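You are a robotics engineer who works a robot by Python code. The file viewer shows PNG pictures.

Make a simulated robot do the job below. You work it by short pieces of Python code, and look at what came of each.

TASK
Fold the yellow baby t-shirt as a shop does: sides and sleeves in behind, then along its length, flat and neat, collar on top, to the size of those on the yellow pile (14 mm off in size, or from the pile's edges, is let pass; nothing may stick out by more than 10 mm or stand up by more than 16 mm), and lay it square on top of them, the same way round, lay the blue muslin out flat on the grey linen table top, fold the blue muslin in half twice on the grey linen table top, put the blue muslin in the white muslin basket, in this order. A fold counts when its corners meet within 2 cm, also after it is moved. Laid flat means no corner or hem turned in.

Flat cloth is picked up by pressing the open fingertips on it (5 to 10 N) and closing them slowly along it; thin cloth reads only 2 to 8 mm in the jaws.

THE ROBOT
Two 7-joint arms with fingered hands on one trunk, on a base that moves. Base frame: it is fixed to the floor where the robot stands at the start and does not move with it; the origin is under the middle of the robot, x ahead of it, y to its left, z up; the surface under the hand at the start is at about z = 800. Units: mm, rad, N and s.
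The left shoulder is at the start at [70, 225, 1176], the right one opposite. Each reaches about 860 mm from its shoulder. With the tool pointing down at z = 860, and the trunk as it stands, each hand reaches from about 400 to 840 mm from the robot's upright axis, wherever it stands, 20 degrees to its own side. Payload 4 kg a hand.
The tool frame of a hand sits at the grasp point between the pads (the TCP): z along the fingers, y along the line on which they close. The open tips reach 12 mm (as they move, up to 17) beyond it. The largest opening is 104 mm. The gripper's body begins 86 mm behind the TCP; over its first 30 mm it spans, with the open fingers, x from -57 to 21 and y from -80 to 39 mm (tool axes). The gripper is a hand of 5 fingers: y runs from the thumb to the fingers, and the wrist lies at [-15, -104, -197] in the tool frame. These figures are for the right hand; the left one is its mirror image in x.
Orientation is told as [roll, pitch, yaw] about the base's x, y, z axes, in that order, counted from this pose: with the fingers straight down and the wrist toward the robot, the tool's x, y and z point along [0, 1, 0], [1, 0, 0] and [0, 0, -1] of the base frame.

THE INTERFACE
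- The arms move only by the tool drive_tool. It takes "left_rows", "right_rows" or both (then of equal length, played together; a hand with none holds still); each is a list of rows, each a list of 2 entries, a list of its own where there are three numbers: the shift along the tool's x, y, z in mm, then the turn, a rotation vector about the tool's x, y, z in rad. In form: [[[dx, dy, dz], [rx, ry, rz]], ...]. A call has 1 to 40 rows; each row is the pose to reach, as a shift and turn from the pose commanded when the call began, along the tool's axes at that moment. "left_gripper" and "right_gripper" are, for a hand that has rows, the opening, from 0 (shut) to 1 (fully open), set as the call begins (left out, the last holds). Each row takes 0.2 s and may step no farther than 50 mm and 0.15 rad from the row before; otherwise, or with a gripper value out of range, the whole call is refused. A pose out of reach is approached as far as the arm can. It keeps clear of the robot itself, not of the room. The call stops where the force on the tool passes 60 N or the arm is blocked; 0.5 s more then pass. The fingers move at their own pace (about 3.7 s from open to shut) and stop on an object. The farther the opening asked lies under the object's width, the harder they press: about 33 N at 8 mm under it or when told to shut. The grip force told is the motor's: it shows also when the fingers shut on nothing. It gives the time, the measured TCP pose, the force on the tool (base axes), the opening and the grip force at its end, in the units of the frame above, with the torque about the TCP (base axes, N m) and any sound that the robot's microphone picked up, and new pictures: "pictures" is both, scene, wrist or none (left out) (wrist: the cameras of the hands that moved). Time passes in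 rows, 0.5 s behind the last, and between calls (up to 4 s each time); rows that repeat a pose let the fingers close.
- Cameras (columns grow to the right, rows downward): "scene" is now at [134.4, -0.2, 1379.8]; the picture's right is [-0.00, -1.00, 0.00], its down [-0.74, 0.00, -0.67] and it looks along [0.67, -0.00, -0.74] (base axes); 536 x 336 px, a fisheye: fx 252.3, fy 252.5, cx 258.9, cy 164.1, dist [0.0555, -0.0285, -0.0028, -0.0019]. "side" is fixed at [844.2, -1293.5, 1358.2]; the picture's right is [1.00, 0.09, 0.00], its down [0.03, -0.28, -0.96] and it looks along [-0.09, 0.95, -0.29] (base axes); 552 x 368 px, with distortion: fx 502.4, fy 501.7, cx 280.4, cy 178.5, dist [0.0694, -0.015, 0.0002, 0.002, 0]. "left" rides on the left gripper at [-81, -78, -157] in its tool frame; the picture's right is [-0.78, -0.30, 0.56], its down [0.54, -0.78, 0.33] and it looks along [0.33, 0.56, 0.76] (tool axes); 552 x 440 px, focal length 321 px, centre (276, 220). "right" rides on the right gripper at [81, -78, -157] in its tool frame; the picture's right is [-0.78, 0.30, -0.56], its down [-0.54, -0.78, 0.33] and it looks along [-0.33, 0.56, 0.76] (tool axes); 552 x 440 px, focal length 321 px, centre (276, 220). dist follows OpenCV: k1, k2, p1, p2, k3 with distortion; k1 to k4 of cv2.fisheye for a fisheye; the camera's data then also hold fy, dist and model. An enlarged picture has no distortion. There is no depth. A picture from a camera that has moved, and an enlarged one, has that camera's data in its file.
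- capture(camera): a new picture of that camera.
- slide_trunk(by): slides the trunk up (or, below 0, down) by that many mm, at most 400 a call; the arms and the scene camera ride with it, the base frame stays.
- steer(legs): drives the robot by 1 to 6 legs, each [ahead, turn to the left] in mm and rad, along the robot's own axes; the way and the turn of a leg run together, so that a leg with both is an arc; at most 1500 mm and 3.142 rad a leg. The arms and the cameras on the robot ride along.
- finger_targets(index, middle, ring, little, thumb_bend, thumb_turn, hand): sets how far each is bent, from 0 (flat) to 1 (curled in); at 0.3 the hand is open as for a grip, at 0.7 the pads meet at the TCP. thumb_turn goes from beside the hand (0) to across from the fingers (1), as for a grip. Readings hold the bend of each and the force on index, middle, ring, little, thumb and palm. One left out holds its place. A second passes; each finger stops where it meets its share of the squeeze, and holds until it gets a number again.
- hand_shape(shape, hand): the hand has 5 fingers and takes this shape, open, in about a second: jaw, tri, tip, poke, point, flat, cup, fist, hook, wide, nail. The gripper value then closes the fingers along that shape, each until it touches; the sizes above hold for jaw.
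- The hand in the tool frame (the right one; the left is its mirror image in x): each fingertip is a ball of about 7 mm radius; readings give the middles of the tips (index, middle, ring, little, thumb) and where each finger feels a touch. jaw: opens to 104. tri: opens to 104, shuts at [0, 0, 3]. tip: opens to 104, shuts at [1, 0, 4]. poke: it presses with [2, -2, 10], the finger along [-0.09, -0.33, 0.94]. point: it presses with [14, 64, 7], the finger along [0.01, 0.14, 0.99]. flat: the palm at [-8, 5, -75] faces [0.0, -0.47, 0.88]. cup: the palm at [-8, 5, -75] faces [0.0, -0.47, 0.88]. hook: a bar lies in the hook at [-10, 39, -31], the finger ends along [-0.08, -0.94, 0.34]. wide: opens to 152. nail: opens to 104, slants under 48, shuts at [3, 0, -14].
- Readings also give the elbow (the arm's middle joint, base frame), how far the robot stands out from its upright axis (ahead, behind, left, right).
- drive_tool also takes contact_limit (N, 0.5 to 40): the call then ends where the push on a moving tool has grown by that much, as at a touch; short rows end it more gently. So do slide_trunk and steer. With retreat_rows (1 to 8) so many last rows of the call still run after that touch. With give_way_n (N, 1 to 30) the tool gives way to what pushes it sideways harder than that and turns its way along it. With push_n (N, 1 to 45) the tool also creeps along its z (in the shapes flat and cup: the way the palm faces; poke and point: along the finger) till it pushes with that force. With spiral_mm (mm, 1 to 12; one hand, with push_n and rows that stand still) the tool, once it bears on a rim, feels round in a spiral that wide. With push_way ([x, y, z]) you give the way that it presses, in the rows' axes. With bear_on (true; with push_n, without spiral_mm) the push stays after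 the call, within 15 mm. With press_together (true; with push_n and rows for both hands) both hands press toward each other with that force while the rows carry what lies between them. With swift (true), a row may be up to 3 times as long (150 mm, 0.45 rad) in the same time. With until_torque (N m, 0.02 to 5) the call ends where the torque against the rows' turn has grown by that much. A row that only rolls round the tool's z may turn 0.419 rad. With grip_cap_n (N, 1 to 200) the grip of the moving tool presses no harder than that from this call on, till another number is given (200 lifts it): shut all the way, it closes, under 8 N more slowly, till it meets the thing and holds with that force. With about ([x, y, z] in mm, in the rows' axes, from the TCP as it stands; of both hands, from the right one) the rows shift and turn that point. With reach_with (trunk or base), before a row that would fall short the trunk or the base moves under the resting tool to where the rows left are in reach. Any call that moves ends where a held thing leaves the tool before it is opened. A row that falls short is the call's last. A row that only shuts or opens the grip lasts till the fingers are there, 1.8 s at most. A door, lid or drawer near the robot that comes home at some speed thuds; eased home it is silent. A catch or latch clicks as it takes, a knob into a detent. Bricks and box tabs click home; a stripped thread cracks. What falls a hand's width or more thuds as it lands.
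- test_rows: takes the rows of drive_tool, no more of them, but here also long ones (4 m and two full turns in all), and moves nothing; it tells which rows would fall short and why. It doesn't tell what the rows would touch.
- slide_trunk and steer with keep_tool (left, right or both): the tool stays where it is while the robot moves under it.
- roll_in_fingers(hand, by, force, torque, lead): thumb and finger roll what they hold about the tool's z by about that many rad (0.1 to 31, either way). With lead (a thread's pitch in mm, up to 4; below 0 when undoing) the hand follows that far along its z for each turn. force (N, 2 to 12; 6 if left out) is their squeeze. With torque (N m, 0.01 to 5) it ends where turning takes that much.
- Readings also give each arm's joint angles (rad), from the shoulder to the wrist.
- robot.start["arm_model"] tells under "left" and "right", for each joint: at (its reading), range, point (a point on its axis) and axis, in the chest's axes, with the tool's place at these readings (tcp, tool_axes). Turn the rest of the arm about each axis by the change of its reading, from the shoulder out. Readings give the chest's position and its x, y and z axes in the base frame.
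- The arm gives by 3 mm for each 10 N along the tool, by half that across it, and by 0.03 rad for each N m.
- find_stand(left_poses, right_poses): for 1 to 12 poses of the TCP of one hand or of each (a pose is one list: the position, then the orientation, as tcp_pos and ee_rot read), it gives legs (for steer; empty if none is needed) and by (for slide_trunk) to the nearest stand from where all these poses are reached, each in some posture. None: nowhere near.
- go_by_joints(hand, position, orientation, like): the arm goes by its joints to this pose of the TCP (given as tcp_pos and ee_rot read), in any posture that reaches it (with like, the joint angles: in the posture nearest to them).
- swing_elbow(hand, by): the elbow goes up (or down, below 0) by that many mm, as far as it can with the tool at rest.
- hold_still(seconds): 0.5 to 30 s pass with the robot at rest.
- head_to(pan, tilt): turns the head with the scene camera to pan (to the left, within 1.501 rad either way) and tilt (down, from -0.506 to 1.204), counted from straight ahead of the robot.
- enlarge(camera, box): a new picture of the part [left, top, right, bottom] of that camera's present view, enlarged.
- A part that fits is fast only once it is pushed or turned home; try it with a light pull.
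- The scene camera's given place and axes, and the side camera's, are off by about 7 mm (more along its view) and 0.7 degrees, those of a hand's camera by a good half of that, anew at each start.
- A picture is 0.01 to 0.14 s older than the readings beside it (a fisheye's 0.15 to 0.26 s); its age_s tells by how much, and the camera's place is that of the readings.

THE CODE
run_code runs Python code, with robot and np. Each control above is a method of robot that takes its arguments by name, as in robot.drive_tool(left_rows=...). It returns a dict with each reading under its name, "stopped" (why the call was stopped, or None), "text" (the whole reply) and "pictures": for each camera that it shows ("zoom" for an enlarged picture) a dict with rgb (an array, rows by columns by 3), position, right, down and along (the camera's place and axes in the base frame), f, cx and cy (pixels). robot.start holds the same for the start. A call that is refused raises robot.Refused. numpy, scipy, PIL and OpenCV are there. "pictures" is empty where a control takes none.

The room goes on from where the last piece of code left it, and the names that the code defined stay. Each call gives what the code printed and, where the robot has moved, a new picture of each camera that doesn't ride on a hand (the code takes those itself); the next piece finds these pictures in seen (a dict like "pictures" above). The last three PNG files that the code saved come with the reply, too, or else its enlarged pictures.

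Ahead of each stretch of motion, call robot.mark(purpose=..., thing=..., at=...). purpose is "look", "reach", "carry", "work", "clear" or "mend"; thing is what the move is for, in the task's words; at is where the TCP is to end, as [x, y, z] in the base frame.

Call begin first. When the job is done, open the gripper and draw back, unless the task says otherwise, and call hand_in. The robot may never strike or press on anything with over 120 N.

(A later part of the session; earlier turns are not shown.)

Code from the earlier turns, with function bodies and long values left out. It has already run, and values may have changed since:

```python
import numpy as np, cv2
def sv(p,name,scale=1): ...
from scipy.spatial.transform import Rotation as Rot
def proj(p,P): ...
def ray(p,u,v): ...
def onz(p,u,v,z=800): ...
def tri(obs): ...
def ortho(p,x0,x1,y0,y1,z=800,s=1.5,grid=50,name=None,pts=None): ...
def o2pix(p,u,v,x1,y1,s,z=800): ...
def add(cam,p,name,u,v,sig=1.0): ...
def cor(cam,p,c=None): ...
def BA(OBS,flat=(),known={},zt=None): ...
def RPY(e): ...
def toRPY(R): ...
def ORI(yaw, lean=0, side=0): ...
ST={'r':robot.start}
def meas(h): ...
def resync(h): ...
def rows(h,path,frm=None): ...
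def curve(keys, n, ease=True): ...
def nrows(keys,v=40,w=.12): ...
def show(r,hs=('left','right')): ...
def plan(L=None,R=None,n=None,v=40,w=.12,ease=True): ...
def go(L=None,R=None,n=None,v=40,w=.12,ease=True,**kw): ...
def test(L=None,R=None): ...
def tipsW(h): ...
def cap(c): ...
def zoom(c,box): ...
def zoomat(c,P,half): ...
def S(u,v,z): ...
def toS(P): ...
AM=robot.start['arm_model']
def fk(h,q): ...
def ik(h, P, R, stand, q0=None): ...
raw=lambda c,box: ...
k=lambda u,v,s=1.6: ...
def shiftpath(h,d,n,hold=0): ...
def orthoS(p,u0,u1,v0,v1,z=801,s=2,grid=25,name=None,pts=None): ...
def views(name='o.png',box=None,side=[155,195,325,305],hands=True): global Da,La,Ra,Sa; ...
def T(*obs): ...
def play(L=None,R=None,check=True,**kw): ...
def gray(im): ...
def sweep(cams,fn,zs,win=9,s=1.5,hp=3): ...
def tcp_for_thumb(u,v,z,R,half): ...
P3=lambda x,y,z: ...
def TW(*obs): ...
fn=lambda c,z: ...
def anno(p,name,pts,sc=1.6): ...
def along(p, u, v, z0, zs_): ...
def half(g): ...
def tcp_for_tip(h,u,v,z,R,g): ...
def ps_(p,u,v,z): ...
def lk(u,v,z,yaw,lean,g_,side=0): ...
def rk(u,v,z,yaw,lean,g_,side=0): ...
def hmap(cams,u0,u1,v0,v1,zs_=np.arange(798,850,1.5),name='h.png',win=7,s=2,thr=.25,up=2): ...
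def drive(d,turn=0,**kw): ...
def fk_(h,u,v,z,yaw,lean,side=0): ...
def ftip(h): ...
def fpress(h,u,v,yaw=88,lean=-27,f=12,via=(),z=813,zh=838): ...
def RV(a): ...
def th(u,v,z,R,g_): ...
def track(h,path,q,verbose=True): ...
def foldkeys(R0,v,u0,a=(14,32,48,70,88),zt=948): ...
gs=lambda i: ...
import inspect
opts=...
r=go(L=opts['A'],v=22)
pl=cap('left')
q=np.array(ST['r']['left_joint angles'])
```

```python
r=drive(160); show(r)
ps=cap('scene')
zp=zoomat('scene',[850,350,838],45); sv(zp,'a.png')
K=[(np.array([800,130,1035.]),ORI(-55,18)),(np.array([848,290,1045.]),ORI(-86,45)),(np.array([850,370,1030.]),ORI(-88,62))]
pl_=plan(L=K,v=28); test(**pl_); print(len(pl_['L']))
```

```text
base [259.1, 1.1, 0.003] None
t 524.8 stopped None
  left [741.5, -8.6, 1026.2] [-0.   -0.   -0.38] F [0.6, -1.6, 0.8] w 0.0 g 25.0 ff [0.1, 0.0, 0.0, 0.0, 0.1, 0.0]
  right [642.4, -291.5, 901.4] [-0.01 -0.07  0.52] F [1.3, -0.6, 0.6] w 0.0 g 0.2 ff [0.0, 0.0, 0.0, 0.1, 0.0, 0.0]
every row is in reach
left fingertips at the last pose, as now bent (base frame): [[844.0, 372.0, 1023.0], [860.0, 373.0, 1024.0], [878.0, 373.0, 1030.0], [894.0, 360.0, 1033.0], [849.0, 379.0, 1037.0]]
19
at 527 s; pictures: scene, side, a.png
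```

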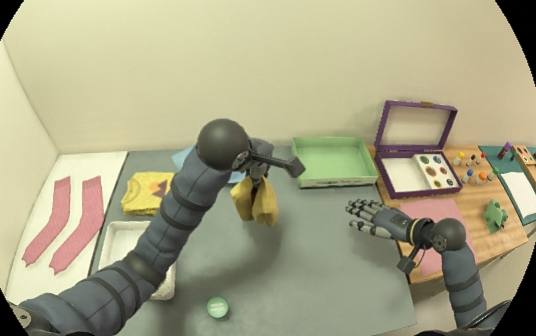

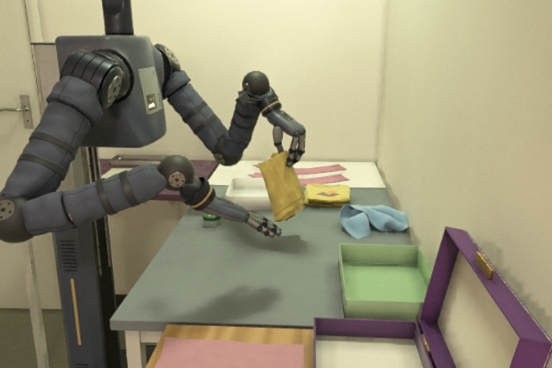

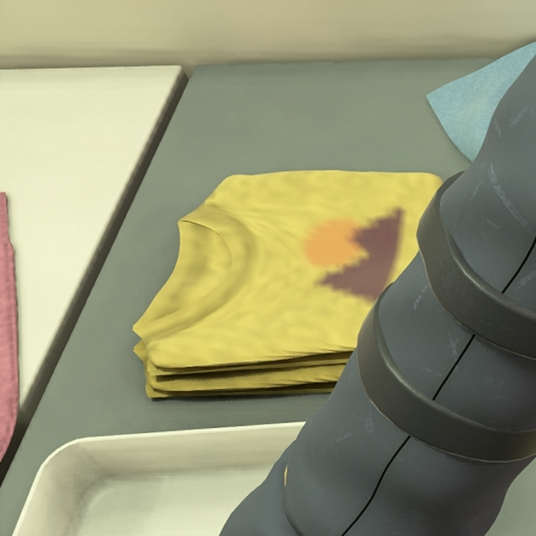

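```python
zp0=zp
ortho(zp0,740,960,230,480,z=835,s=3,grid=25,name='p0.png')
r=play(**pl_); show(r,('left',))
pl=cap('left'); sv(pl,'b.png',1.5)
sv(zoomat('side',[850,390,950],55),'c.png',1.5)
sv(zoomat('scene',[850,390,950],70),'a.png',1.5)
```

```text
t 531.8 stopped None
  left [850.2, 370.0, 1029.4] [-0.01  1.08 -1.55] F [2.3, -2.3, 0.9] w 0.0 g 25.4 ff [0.1, 0.0, 0.0, 0.1, 0.1, 0.0]
t 531.8 stopped None
  left [850.2, 370.0, 1029.4] [-0.01  1.08 -1.55] F [2.3, -2.3, 0.9] w 0.0 g 25.4 ff [0.1, 0.0, 0.0, 0.1, 0.1, 0.0]
at 532 s; pictures: scene, side, b.png, c.png, a.png
```

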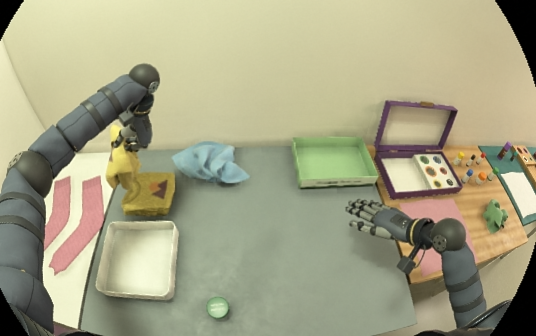

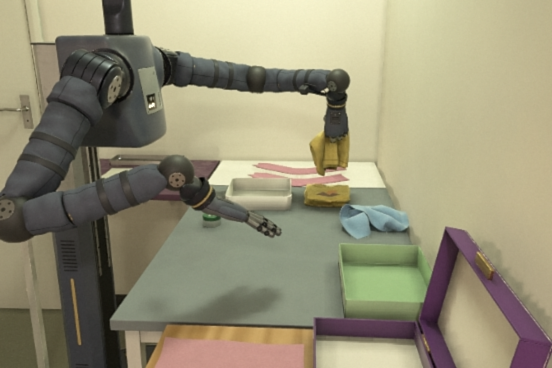

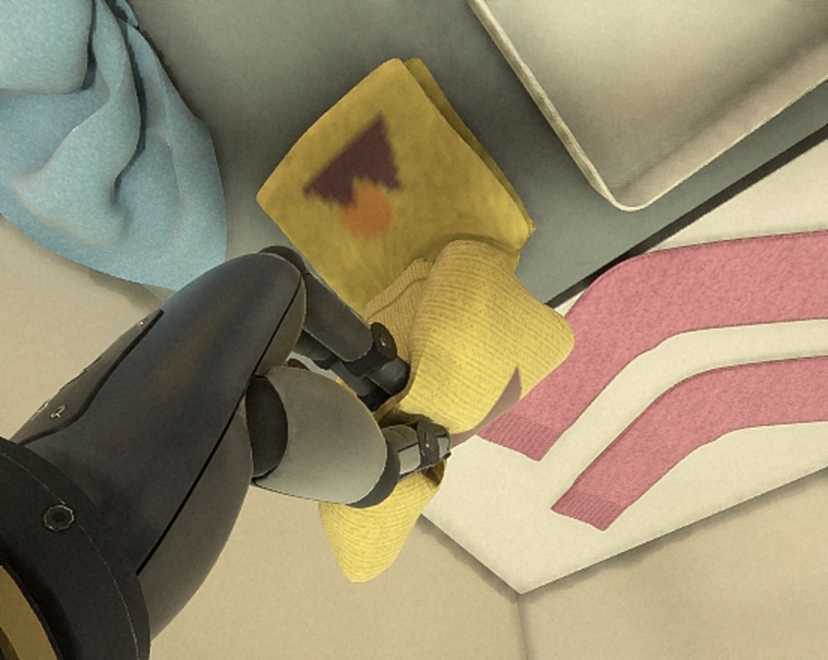

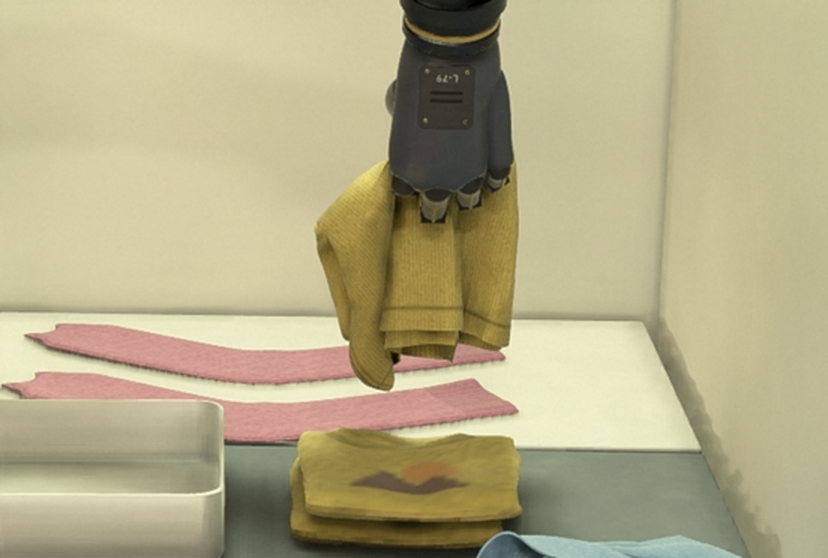

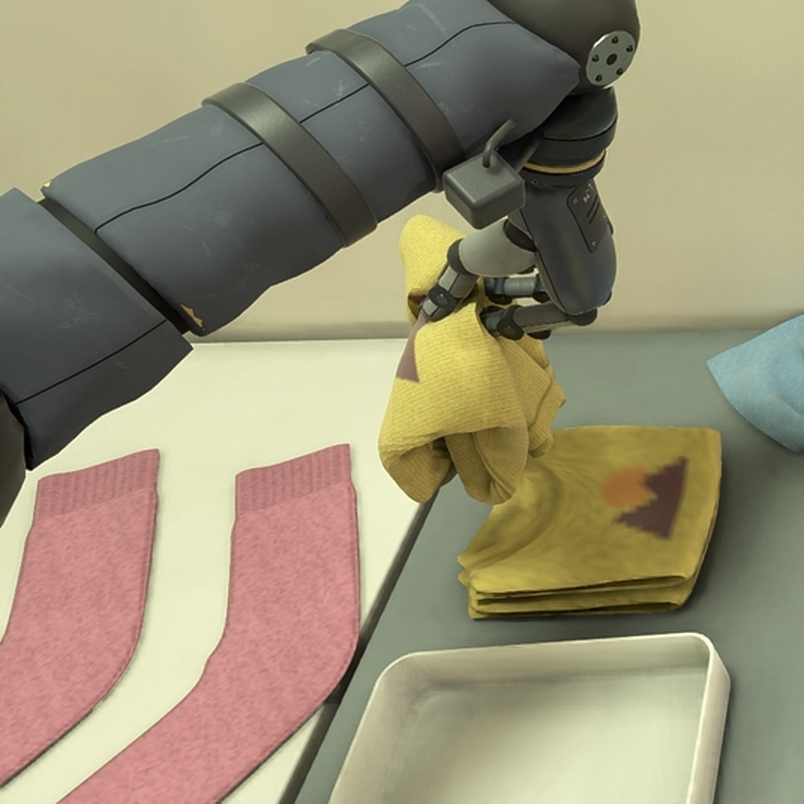

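```python
za=zoomat('scene',[850,400,970],42); sv(za,'a.png',1.6)
zb=zoomat('side',[850,400,970],32); sv(zb,'b.png',1.6)
pr=cap('right'); sv(pr,'c.png',1.5)
```

```text
at 532 s; pictures: a.png, b.png, c.png
```

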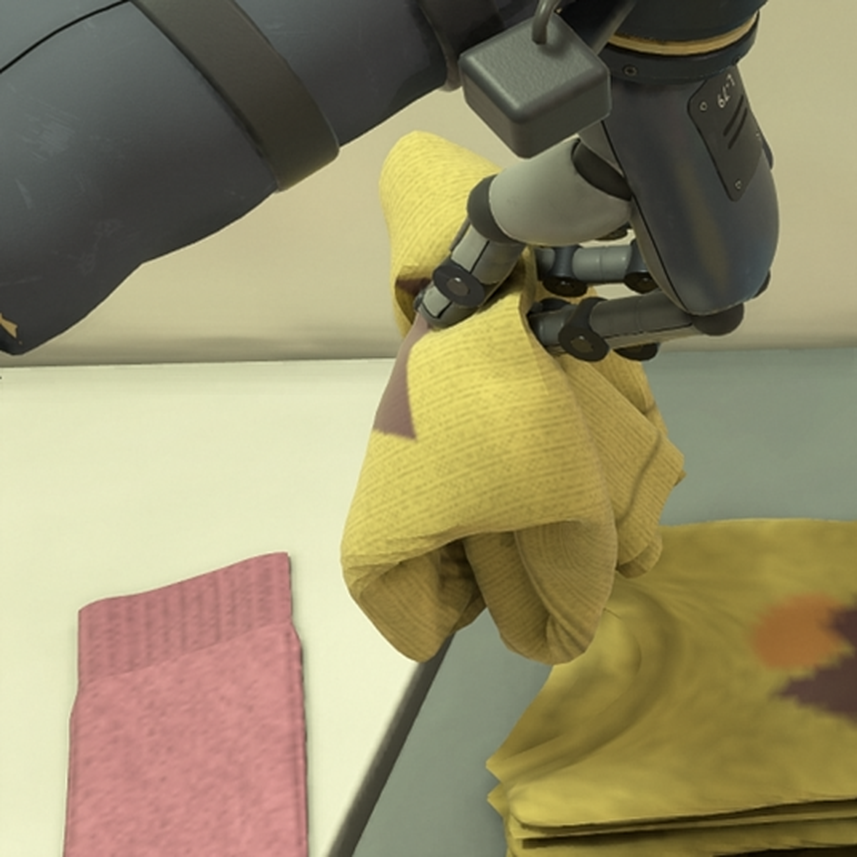

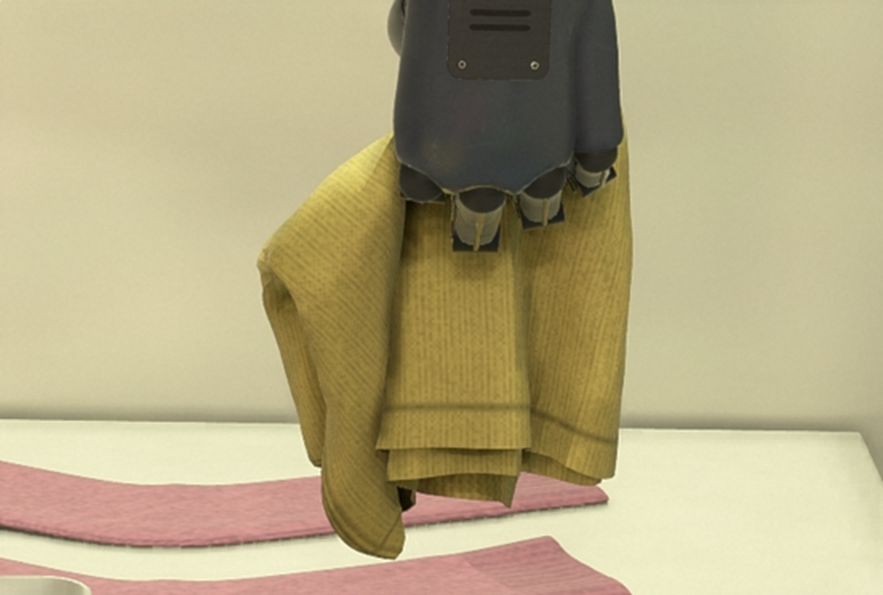

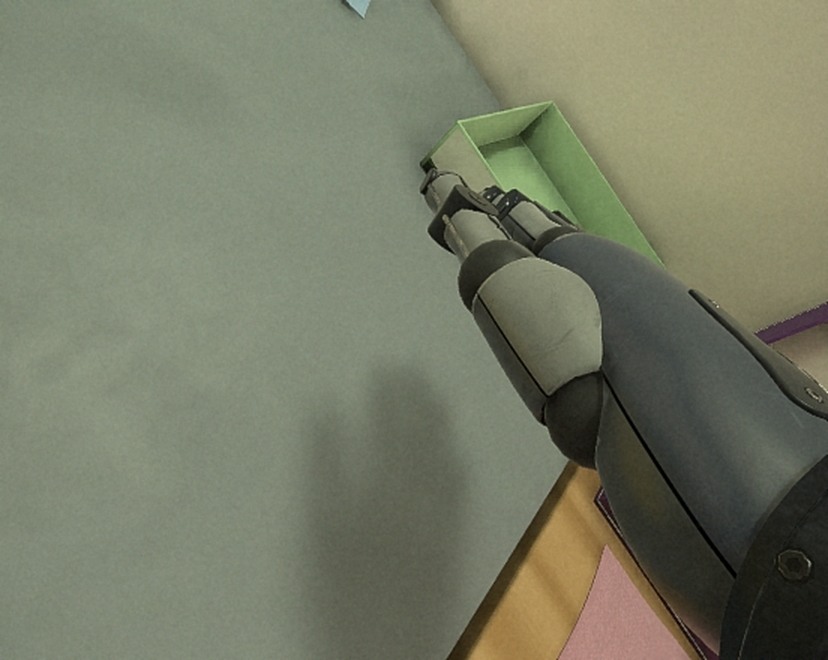

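```python
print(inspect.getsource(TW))
print('print tip',TW((pl,517,367,1.5),(za,415,440,1.6)))
print('corner',TW((pl,573,340,1.5),(za,345,570,1.6),(zb,262,262,1.6)))
print('corner2',TW((za,345,570,1.6),(zb,262,262,1.6)),TW((pl,573,340,1.5),(zb,262,262,1.6)))
print('hem bottom',TW((pl,450,242,1.5),(za,560,660,1.6),(zb,385,555,1.6)))
print('print half bottom',TW((za,420,658,1.6),(zb,318,465,1.6)))
print('spine hem L',TW((za,660,570,1.6),(zb,378,447,1.6)),TW((za,683,475,1.6),(zb,530,447,1.6)))
print('far corner',TW((pl,357,580,1.5),(za,412,133,1.6)))
zl=zoom('left',[220,130,400,310]); sv(zl,'a.png',1.6)
print(tipsW('left').round())
```

```text
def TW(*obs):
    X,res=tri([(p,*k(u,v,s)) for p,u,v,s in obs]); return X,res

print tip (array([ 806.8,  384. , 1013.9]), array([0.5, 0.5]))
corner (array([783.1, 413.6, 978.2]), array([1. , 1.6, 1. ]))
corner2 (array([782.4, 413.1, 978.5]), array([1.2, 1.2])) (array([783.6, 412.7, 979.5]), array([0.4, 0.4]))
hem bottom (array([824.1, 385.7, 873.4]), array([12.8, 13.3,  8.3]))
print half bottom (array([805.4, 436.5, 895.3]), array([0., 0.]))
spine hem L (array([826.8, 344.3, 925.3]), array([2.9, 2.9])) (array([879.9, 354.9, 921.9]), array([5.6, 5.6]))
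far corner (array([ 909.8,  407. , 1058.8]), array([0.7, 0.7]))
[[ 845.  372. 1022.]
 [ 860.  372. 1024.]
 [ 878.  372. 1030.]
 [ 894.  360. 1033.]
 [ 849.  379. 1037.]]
at 532 s; pictures: a.png
```

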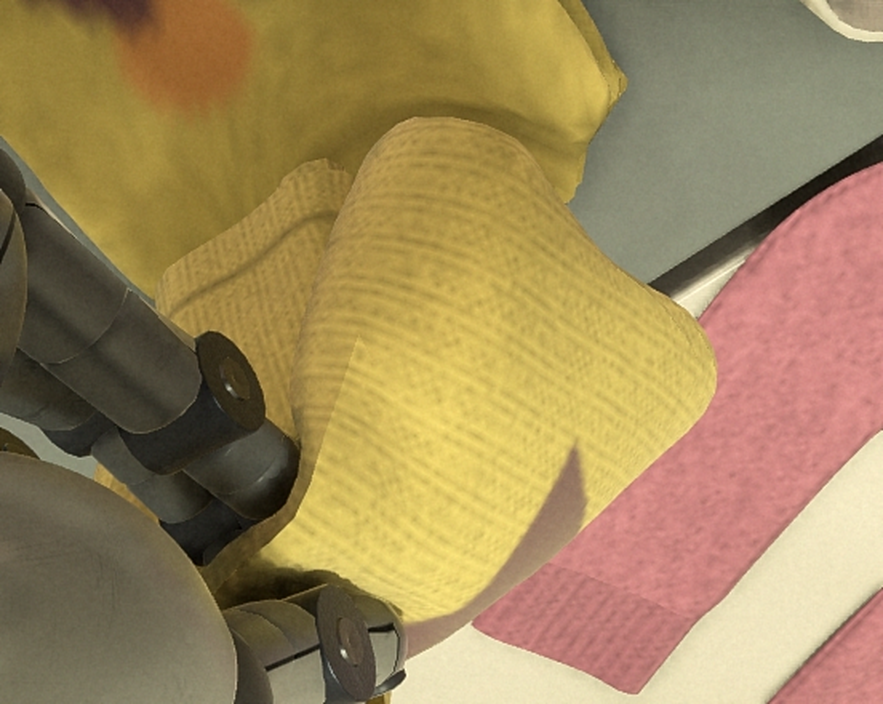

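```python
robot.mark(purpose='mend',thing='yellow baby t-shirt: let it hang evenly again',at=[850,350,1030])
K=[(np.array([850,350,1030.]),ORI(-88,-15))]
pl_=plan(L=K,v=28,w=.11); test(**pl_); print(len(pl_['L']))
r=play(**pl_); show(r,('left',))
pl=cap('left'); sv(pl,'c.png',1.5)
za=zoomat('scene',[850,360,970],45); sv(za,'a.png',1.6)
zb=zoomat('side',[850,360,970],35); sv(zb,'b.png',1.6)
```

```text
every row is in reach
left fingertips at the last pose, as now bent (base frame): [[845.0, 344.0, 1026.0], [861.0, 346.0, 1027.0], [878.0, 352.0, 1028.0], [893.0, 353.0, 1042.0], [849.0, 360.0, 1023.0]]
17
t 536.1 stopped None
  left [850.5, 350.3, 1029.0] [ 0.   -0.26 -1.54] F [-0.1, 0.1, 0.8] w 0.0 g 25.3 ff [0.0, 0.1, 0.0, 0.0, 0.0, 0.1]
t 536.1 stopped None
  left [850.5, 350.3, 1029.0] [ 0.   -0.26 -1.54] F [-0.1, 0.1, 0.8] w 0.0 g 25.3 ff [0.0, 0.1, 0.0, 0.0, 0.0, 0.1]
at 538 s; pictures: scene, side, c.png, a.png, b.png
```

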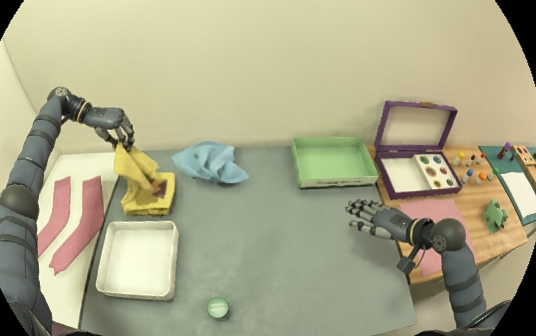

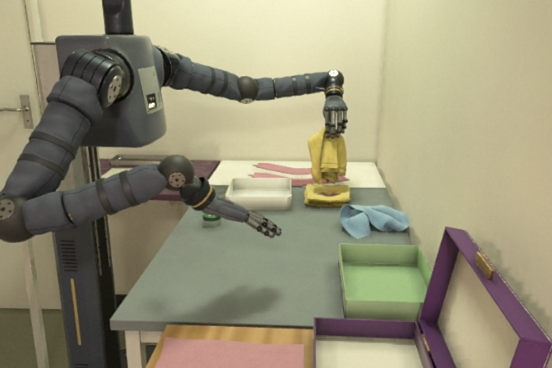

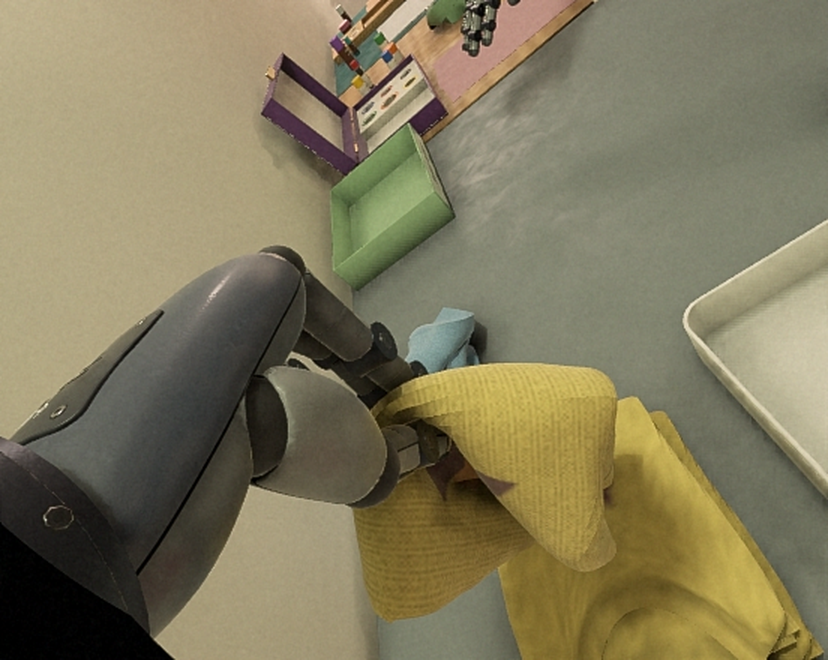

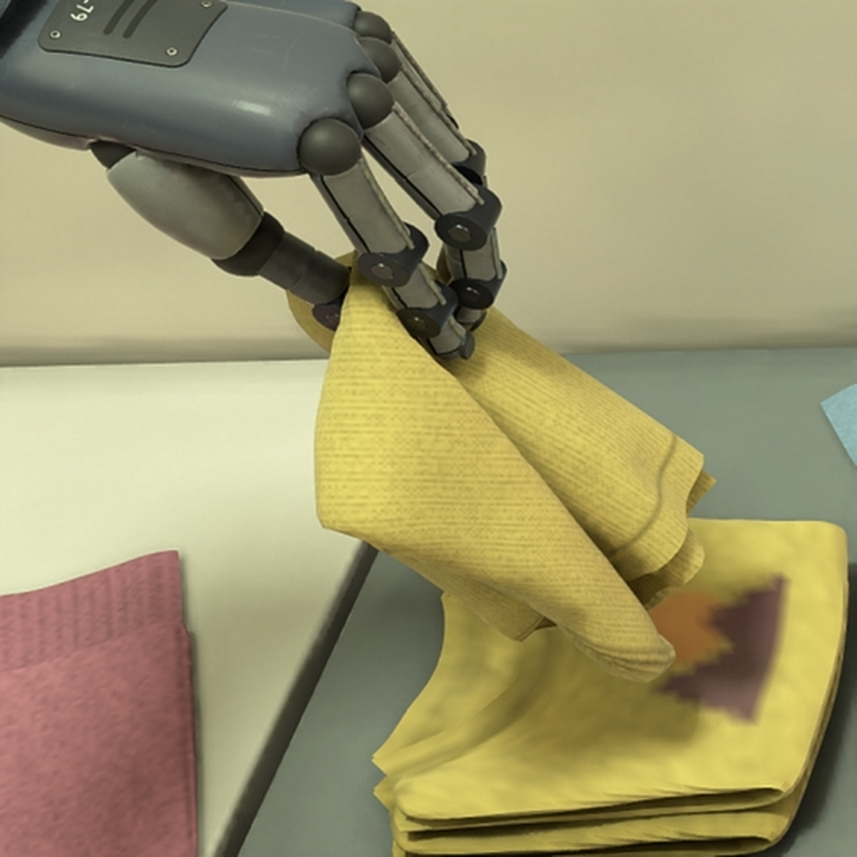

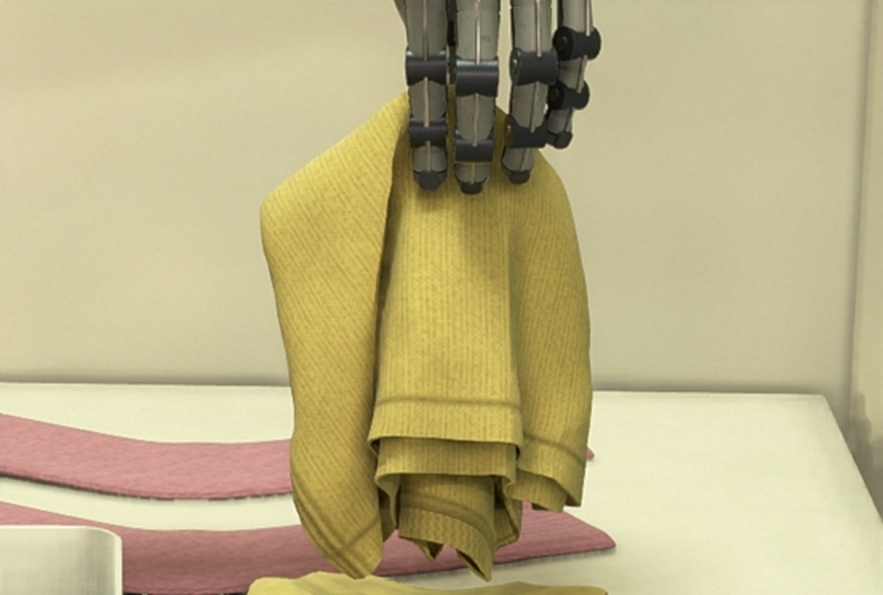

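```python
print('corner',TW((za,325,527,1.6),(zb,262,205,1.6)))
X=TW((za,325,527,1.6),(zb,262,205,1.6))[0]; print(proj(pl,X)*1.5)
print('crease near clamp',TW((za,352,280,1.6),(zb,405,95,1.6)))
print('hem bottom',TW((za,660,675,1.6),(zb,355,577,1.6)))
X=TW((za,660,675,1.6),(zb,355,577,1.6))[0]; print(proj(pl,X)*1.5)
print('far corner',TW((pl,385,617,1.5),(za,290,295,1.6)))
print('spine hem',TW((za,610,555,1.6),(zb,372,415,1.6)),TW((za,675,435,1.6),(zb,521,405,1.6)))
print(tipsW('left').round())
zl=zoom('left',[240,220,440,420]); sv(zl,'a.png',1.6)
```

```text
corner (array([ 778.4,  369.7, 1002.9]), array([0.1, 0.1]))
[621.86799028 403.27435797]
crease near clamp (array([ 836.3,  360.5, 1053.3]), array([4.1, 4.1]))
hem bottom (array([818.8, 317.6, 864.5]), array([1.3, 1.3]))
[604.98982072 460.85282785]
far corner (array([ 877.5,  415.1, 1018.6]), array([3.5, 3.5]))
spine hem (array([824.5, 315.8, 931.8]), array([0.4, 0.4])) (array([880.7, 305.8, 938.9]), array([1.9, 1.9]))
[[ 845.  343. 1025.]
 [ 860.  346. 1026.]
 [ 879.  352. 1028.]
 [ 894.  353. 1041.]
 [ 849.  359. 1023.]]
at 538 s; pictures: a.png
```

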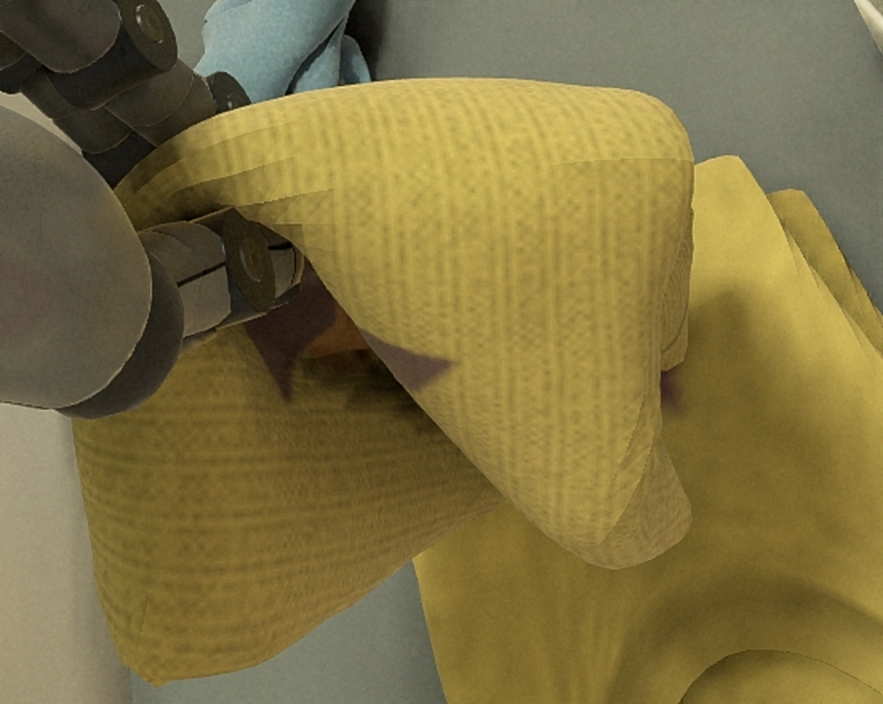

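```python
for uv in [(600,570),(605,490),(513,487),(615,545)]:
    print(uv)
    for z in (1020,1000,970,940,910,880):
        X=onz(pl,*k(*uv,1.5),z); print('   ',X.round(),(proj(za,X)*1.6).round(),(proj(zb,X)*1.6).round())
```

```text
(600, 570)
    [ 803.  423. 1020.] [167. 436.] [329. 138.]
    [ 809.  417. 1000.] [225. 464.] [341. 189.]
    [817. 408. 970.] [304. 502.] [360. 267.]
    [826. 399. 940.] [377. 538.] [379. 344.]
    [834. 389. 910.] [445. 570.] [397. 422.]
    [843. 380. 880.] [507. 600.] [416. 499.]
(605, 490)
    [ 793.  403. 1020.] [214. 459.] [302. 147.]
    [ 797.  395. 1000.] [277. 490.] [311. 200.]
    [804. 381. 970.] [365. 532.] [324. 281.]
    [810. 368. 940.] [445. 571.] [338. 361.]
    [817. 355. 910.] [520. 607.] [351. 443.]
    [823. 341. 880.] [589. 640.] [365. 525.]
(513, 487)
    [ 821.  390. 1020.] [292. 396.] [372. 155.]
    [ 829.  380. 1000.] [360. 419.] [391. 210.]
    [842. 364. 970.] [455. 451.] [419. 293.]
    [854. 348. 940.] [542. 480.] [448. 377.]
    [866. 332. 910.] [621. 507.] [476. 462.]
    [878. 316. 880.] [694. 531.] [506. 547.]
(615, 545)
    [ 796.  419. 1020.] [172. 451.] [312. 139.]
    [ 801.  412. 1000.] [230. 481.] [322. 191.]
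    [808. 402. 970.] [312. 521.] [338. 269.]
    [816. 391. 940.] [386. 559.] [353. 348.]
    [823. 381. 910.] [455. 594.] [369. 426.]
    [830. 371. 880.] [519. 626.] [384. 505.]
at 538 s; pictures: none, as the robot has not moved
```

```python
robot.mark(purpose='reach',thing='yellow baby t-shirt: near corner of its fold',at=[805,368,992])
r=robot.hand_shape(shape='jaw',hand='right'); ST['r']=r
print(r['right_joint angles'],r['right_elbow'],r['left_elbow'])
def ZY(z,y):
    z=np.array(z,float); z/=np.linalg.norm(z); y=np.array(y,float); y-=z*(y@z); y/=np.linalg.norm(y); return np.stack([np.cross(y,z),y,z],1)
RG=ZY([0.94,0,-0.34],[0,1,0.1])
print(np.round(RG,2))
for dy in (0,-80,-140):
    G=np.array([805,368+dy,992.])
    K=[(np.array([690,0+dy/2,960.]),ZY([0.6,0.1,-0.8],[0.3,1,0.2])),(G-60*RG[:,2]+[0,-30,0],RG),(G-35*RG[:,2],RG),(G,RG)]
    pl_=plan(R=K,v=40); print(dy,len(pl_['R'])); test(**pl_)
```

```text
[-0.382, 0.688, 0.227, 2.274, 0.909, -1.164, -0.239] [256.0, -437.0, 1015.0] [556.0, 448.0, 1163.0]
[[-0.34  0.03  0.94]
 [ 0.09  1.    0.  ]
 [-0.94  0.09 -0.34]]
0 25
right hand would fall short: row 20, 21, 22, 23, 24, 25 (row 20: the arm would meet the robot's body; short by 9.0 mm and 0.017 rad; no clear posture reaches the last pose from here; it does with the tool turned by [0.14, 0.332, 0.384] rad about the base axes; with reach_with the robot looks for a place from which the rows are in reach)
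right fingertips at the last pose, as now bent (base frame): [[809.0, 424.0, 989.0], [815.0, 428.0, 1006.0], [816.0, 430.0, 1023.0], [802.0, 423.0, 1045.0], [803.0, 315.0, 976.0]]
-80 23
every row is in reach
right fingertips at the last pose, as now bent (base frame): [[809.0, 344.0, 989.0], [815.0, 348.0, 1005.0], [816.0, 350.0, 1023.0], [802.0, 343.0, 1045.0], [803.0, 235.0, 976.0]]
-140 22
every row is in reach
right fingertips at the last pose, as now bent (base frame): [[809.0, 284.0, 989.0], [815.0, 288.0, 1006.0], [816.0, 291.0, 1024.0], [802.0, 283.0, 1045.0], [803.0, 176.0, 976.0]]
at 539 s; pictures: scene, side
```

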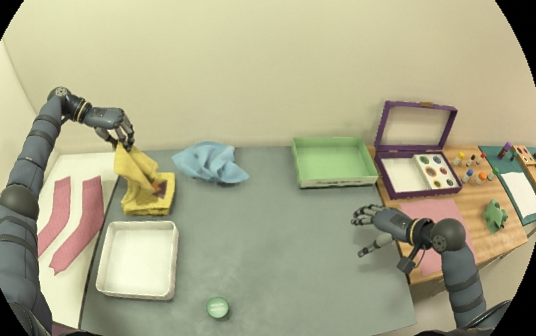

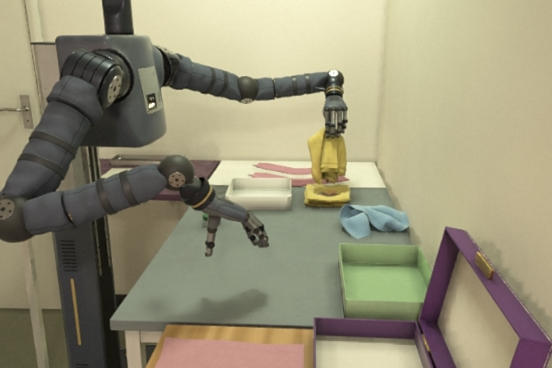

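```python
def pair(P,L,toe=30,da=65,dd=12,yaw=-88):
    Rl=ORI(yaw,L); a,n,d=Rl[:,0],-Rl[:,1],Rl[:,2]; t=np.radians(toe)
    P=np.array(P,float)
    return (P,Rl),(P-da*a-dd*d,ZY(np.cos(t)*d+np.sin(t)*a,n))
dy=-110
G=np.array([805,368+dy,992.]); PL0=np.array([850,350+dy,1030.]); RL0=ORI(-88,-15)
for toe in (30,):
    seq=[((PL0,RL0),(np.array([690,-50,960.]),ZY([0.6,0.1,-0.8],[0.3,1,0.2]))),((PL0,RL0),(G-50*RG[:,2],RG)),((PL0,RL0),(G,RG))]
    seq+=[pair(P,L,toe) for P,L in [((850,245,1030),0),((850,300,1030),25),((850,380,1015),42),((850,430,985),48),((850,400,940),52),((850,350,895),55),((850,300,864),55)]]
    test([s[0] for s in seq],[s[1] for s in seq])
```

```text
right hand would fall short: row 7, 8, 9 (row 7: the arm would meet the robot's body; short by 42.0 mm and 0.07 rad; another posture of the arm reaches the last pose; with reach_with the robot looks for a place from which the rows are in reach)
left fingertips at the last pose, as now bent (base frame): [[844.0, 301.0, 857.0], [860.0, 302.0, 857.0], [878.0, 303.0, 864.0], [894.0, 291.0, 869.0], [849.0, 308.0, 870.0]]
right fingertips at the last pose, as now bent (base frame): [[781.0, 325.0, 911.0], [796.0, 322.0, 921.0], [809.0, 314.0, 932.0], [813.0, 290.0, 942.0], [779.0, 263.0, 822.0]]
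at 539 s; pictures: scene, side
```

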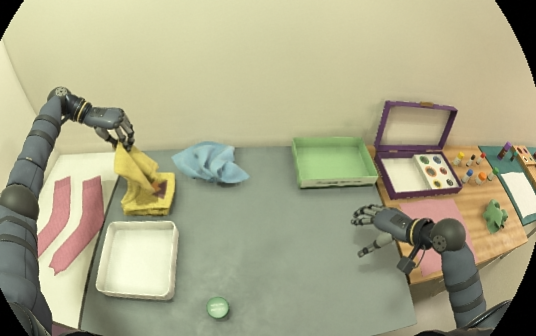

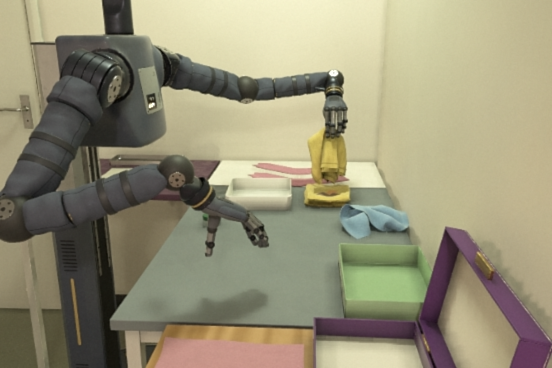

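```python
def xf(pose,dth,dx=0,dz=0):
    bx,by,bh=ST['r']['robot x, y, heading']; B=np.array([bx,by,0.]); Rz=Rot.from_euler('z',-dth,degrees=True).as_matrix()
    hd=bh+np.radians(dth)/2
    Bn=B+dx*np.array([np.cos(hd),np.sin(hd),0])+[0,0,dz]
    return (B+Rz@(pose[0]-Bn),Rz@pose[1])
lay=[((850,245,1030),0),((850,300,1030),25),((850,380,1015),42),((850,430,985),48),((850,400,940),52),((850,350,895),55),((850,300,864),55),((850,250,880),55)]
for dth,dx in ((10,0),(15,0),(15,30),(20,30),(25,40)):
    seq=[((PL0,RL0),(np.array([690,-50,960.]),ZY([0.6,0.1,-0.8],[0.3,1,0.2]))),((PL0,RL0),(G-50*RG[:,2],RG)),((PL0,RL0),(G,RG))]
    seq+=[pair(P,L,30) for P,L in lay]
    t=robot.test_rows(left_rows=rows('left',[xf(s[0],dth,dx) for s in seq]),right_rows=rows('right',[xf(s[1],dth,dx) for s in seq]))
    print(dth,dx,[l[:170] for l in t['text'].split('\n') if 'fingertips' not in l])
```

```text
10 0 ['every row is in reach']
15 0 ['every row is in reach']
15 30 ['right hand would fall short: row 1, 2 (row 1: joint 4 at its end (1 is at the shoulder); short by 51.0 mm and 0.244 rad; another posture of the arm reaches the last pose;']
20 30 ['right hand would fall short: row 1, 2 (row 1: joint 4 at its end (1 is at the shoulder); short by 52.0 mm and 0.297 rad; another posture of the arm reaches the last pose;']
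25 40 ["left hand would fall short: row 11 (row 11: the arm would meet the robot's body; short by 8.0 mm and 0.0 rad; the last pose is in reach with the trunk moved by -50.0 mm; ", 'right hand would fall short: row 1, 2 (row 1: joint 4 at its end (1 is at the shoulder); short by 56.0 mm and 0.332 rad; another posture of the arm reaches the last pose;']
at 539 s; pictures: scene, side
```

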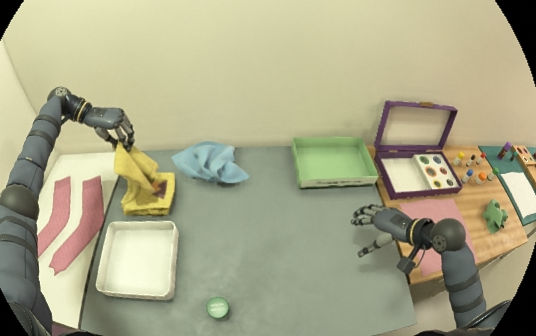

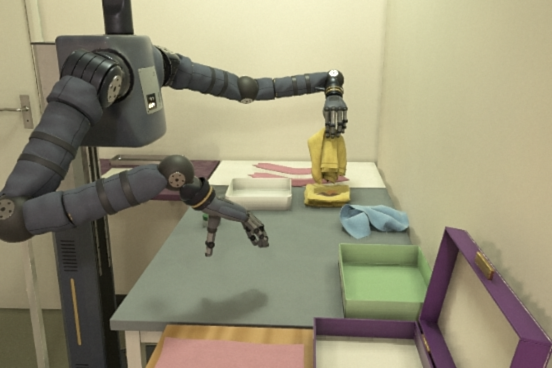

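```python
dy=-100
G=np.array([805,368+dy,992.]); PL0=np.array([850,350+dy,1030.])
robot.mark(purpose='reach',thing='yellow baby t-shirt: near corner of its fold',at=[float(x) for x in G])
pl_=plan(L=[(PL0,RL0)],R=[(np.array([670,-40,960.]),ZY([0.6,0.1,-0.8],[0.3,1,0.2])),(G-85*RG[:,2]+[0,-50,0],RG),(G-62*RG[:,2],RG)],v=40)
print(len(pl_['R']))
r=play(**pl_,rg=0.72); show(r)
pr=cap('right'); sv(pr,'c.png',1.5)
za=zoomat('scene',[820,260,990],50); sv(za,'a.png',1.6)
zb=zoomat('side',[820,260,970],40); sv(zb,'b.png',1.6)
```

```text
21
t 543.6 stopped None
  left [850.7, 250.7, 1029.0] [ 0.   -0.26 -1.54] F [0.8, 0.8, 0.8] w 0.0 g 24.5 ff [0.0, 0.0, 0.0, 0.0, 0.0, 0.1]
  right [747.1, 268.6, 1012.6] [-1.22 -0.09  1.54] F [1.5, -2.0, -0.5] w 74.5 g 0.0 ff [0.0, 0.0, 0.0, 0.1, 0.1, 0.0]
t 543.6 stopped None
  left [850.7, 250.7, 1029.0] [ 0.   -0.26 -1.54] F [0.8, 0.8, 0.8] w 0.0 g 24.5 ff [0.0, 0.0, 0.0, 0.0, 0.0, 0.1]
  right [747.1, 268.6, 1012.6] [-1.22 -0.09  1.54] F [1.5, -2.0, -0.5] w 74.5 g 0.0 ff [0.0, 0.0, 0.0, 0.1, 0.1, 0.0]
at 545 s; pictures: scene, side, c.png, a.png, b.png
```

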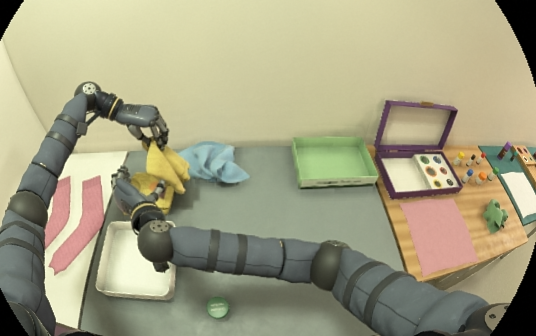

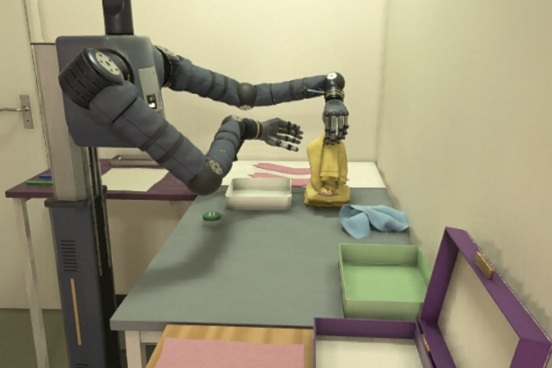

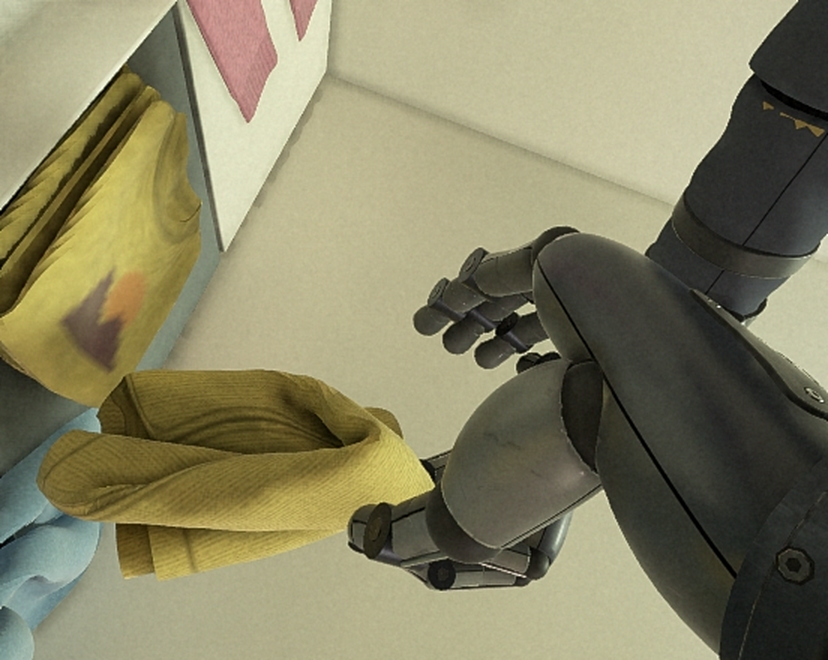

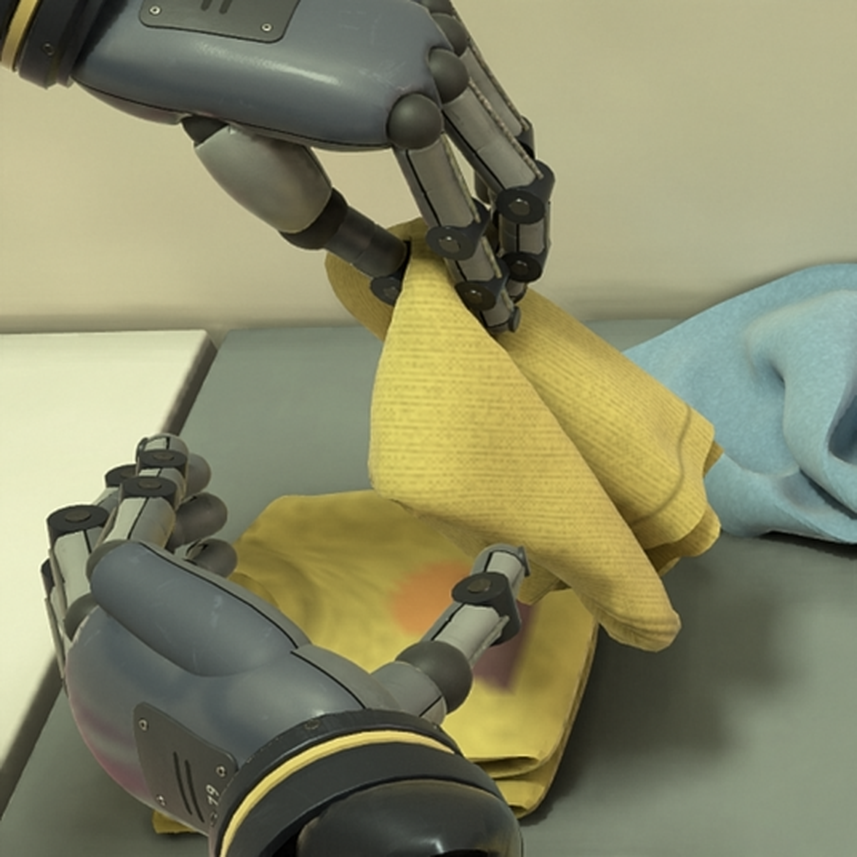

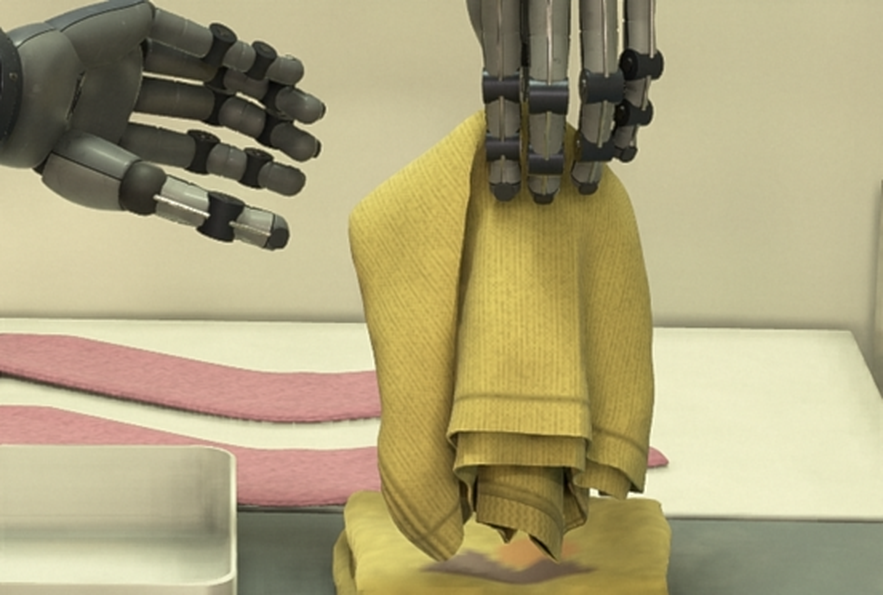

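```python
X,res=TW((za,373,487,1.6),(zb,349,215,1.6)); print(X,res,proj(pr,X)*1.5)
for uv in [(378,432),(310,375),(345,447),(270,455),(330,530)]:
    print(uv,[ (lambda Q:(Q.round()))(pr['position']+ (lambda d_: d_*(x-pr['position'][0])/d_[0])(onz(pr,*k(*uv,1.5),0)-pr['position'])) for x in (785,800,815)])
print(tipsW('right').round())
```

```text
[ 780.1  275.3 1002.6] [2.5 2.5] [381.33413499 413.80439322]
(378, 432) [array([ 785.,  268., 1004.]), array([ 800.,  273., 1005.]), array([ 815.,  278., 1007.])]
(310, 375) [array([785., 285., 965.]), array([800., 291., 964.]), array([815., 297., 963.])]
(345, 447) [array([785., 257., 991.]), array([800., 261., 992.]), array([815., 266., 992.])]
(270, 455) [array([785., 245., 962.]), array([800., 248., 960.]), array([815., 251., 959.])]
(330, 530) [array([785., 223., 996.]), array([800., 225., 996.]), array([815., 226., 997.])]
[[ 750.  314. 1010.]
 [ 756.  312. 1025.]
 [ 758.  311. 1043.]
 [ 750.  308. 1060.]
 [ 748.  223. 1008.]]
at 545 s; pictures: none, as the robot has not moved
```

```python
G=np.array([803,269,992.])
r=go(R=[(G,RG)],n=5)
r=play(R=shiftpath('right',[0,0,0],14),rg=0,grip_cap_n=20); show(r); print(tipsW('right').round())
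pr=cap('right'); sv(pr,'c.png',1.5)
pl=cap('left'); sv(pl,'a.png',1.5)
zb=zoomat('side',[820,260,970],40); sv(zb,'b.png',1.6)
```

```text
t 546.4 stopped None
  right [803.9, 269.7, 990.9] [-1.22 -0.09  1.54] F [-1.4, -0.7, -0.9] w 74.5 g 0.0 ff [0.0, 0.0, 0.0, 0.1, 0.0, 0.0]
t 552.9 stopped None
  right [803.6, 269.7, 991.1] [-1.22 -0.09  1.54] F [-1.3, -0.8, -1.0] w 0.0 g 20.3 ff [0.1, 0.0, 0.0, 0.0, 0.1, 0.0]
t 552.9 stopped None
  left [850.9, 251.0, 1028.9] [ 0.   -0.26 -1.54] F [0.7, 0.4, 0.8] w 0.0 g 24.9 ff [0.0, 0.0, 0.0, 0.1, 0.0, 0.0]
  right [803.6, 269.7, 991.1] [-1.22 -0.09  1.54] F [-1.3, -0.8, -1.0] w 0.0 g 20.3 ff [0.1, 0.0, 0.0, 0.0, 0.1, 0.0]
[[ 805.  272.  983.]
 [ 812.  270. 1002.]
 [ 814.  267. 1016.]
 [ 808.  306. 1039.]
 [ 807.  254.  990.]]
at 553 s; pictures: scene, side, c.png, a.png, b.png
```

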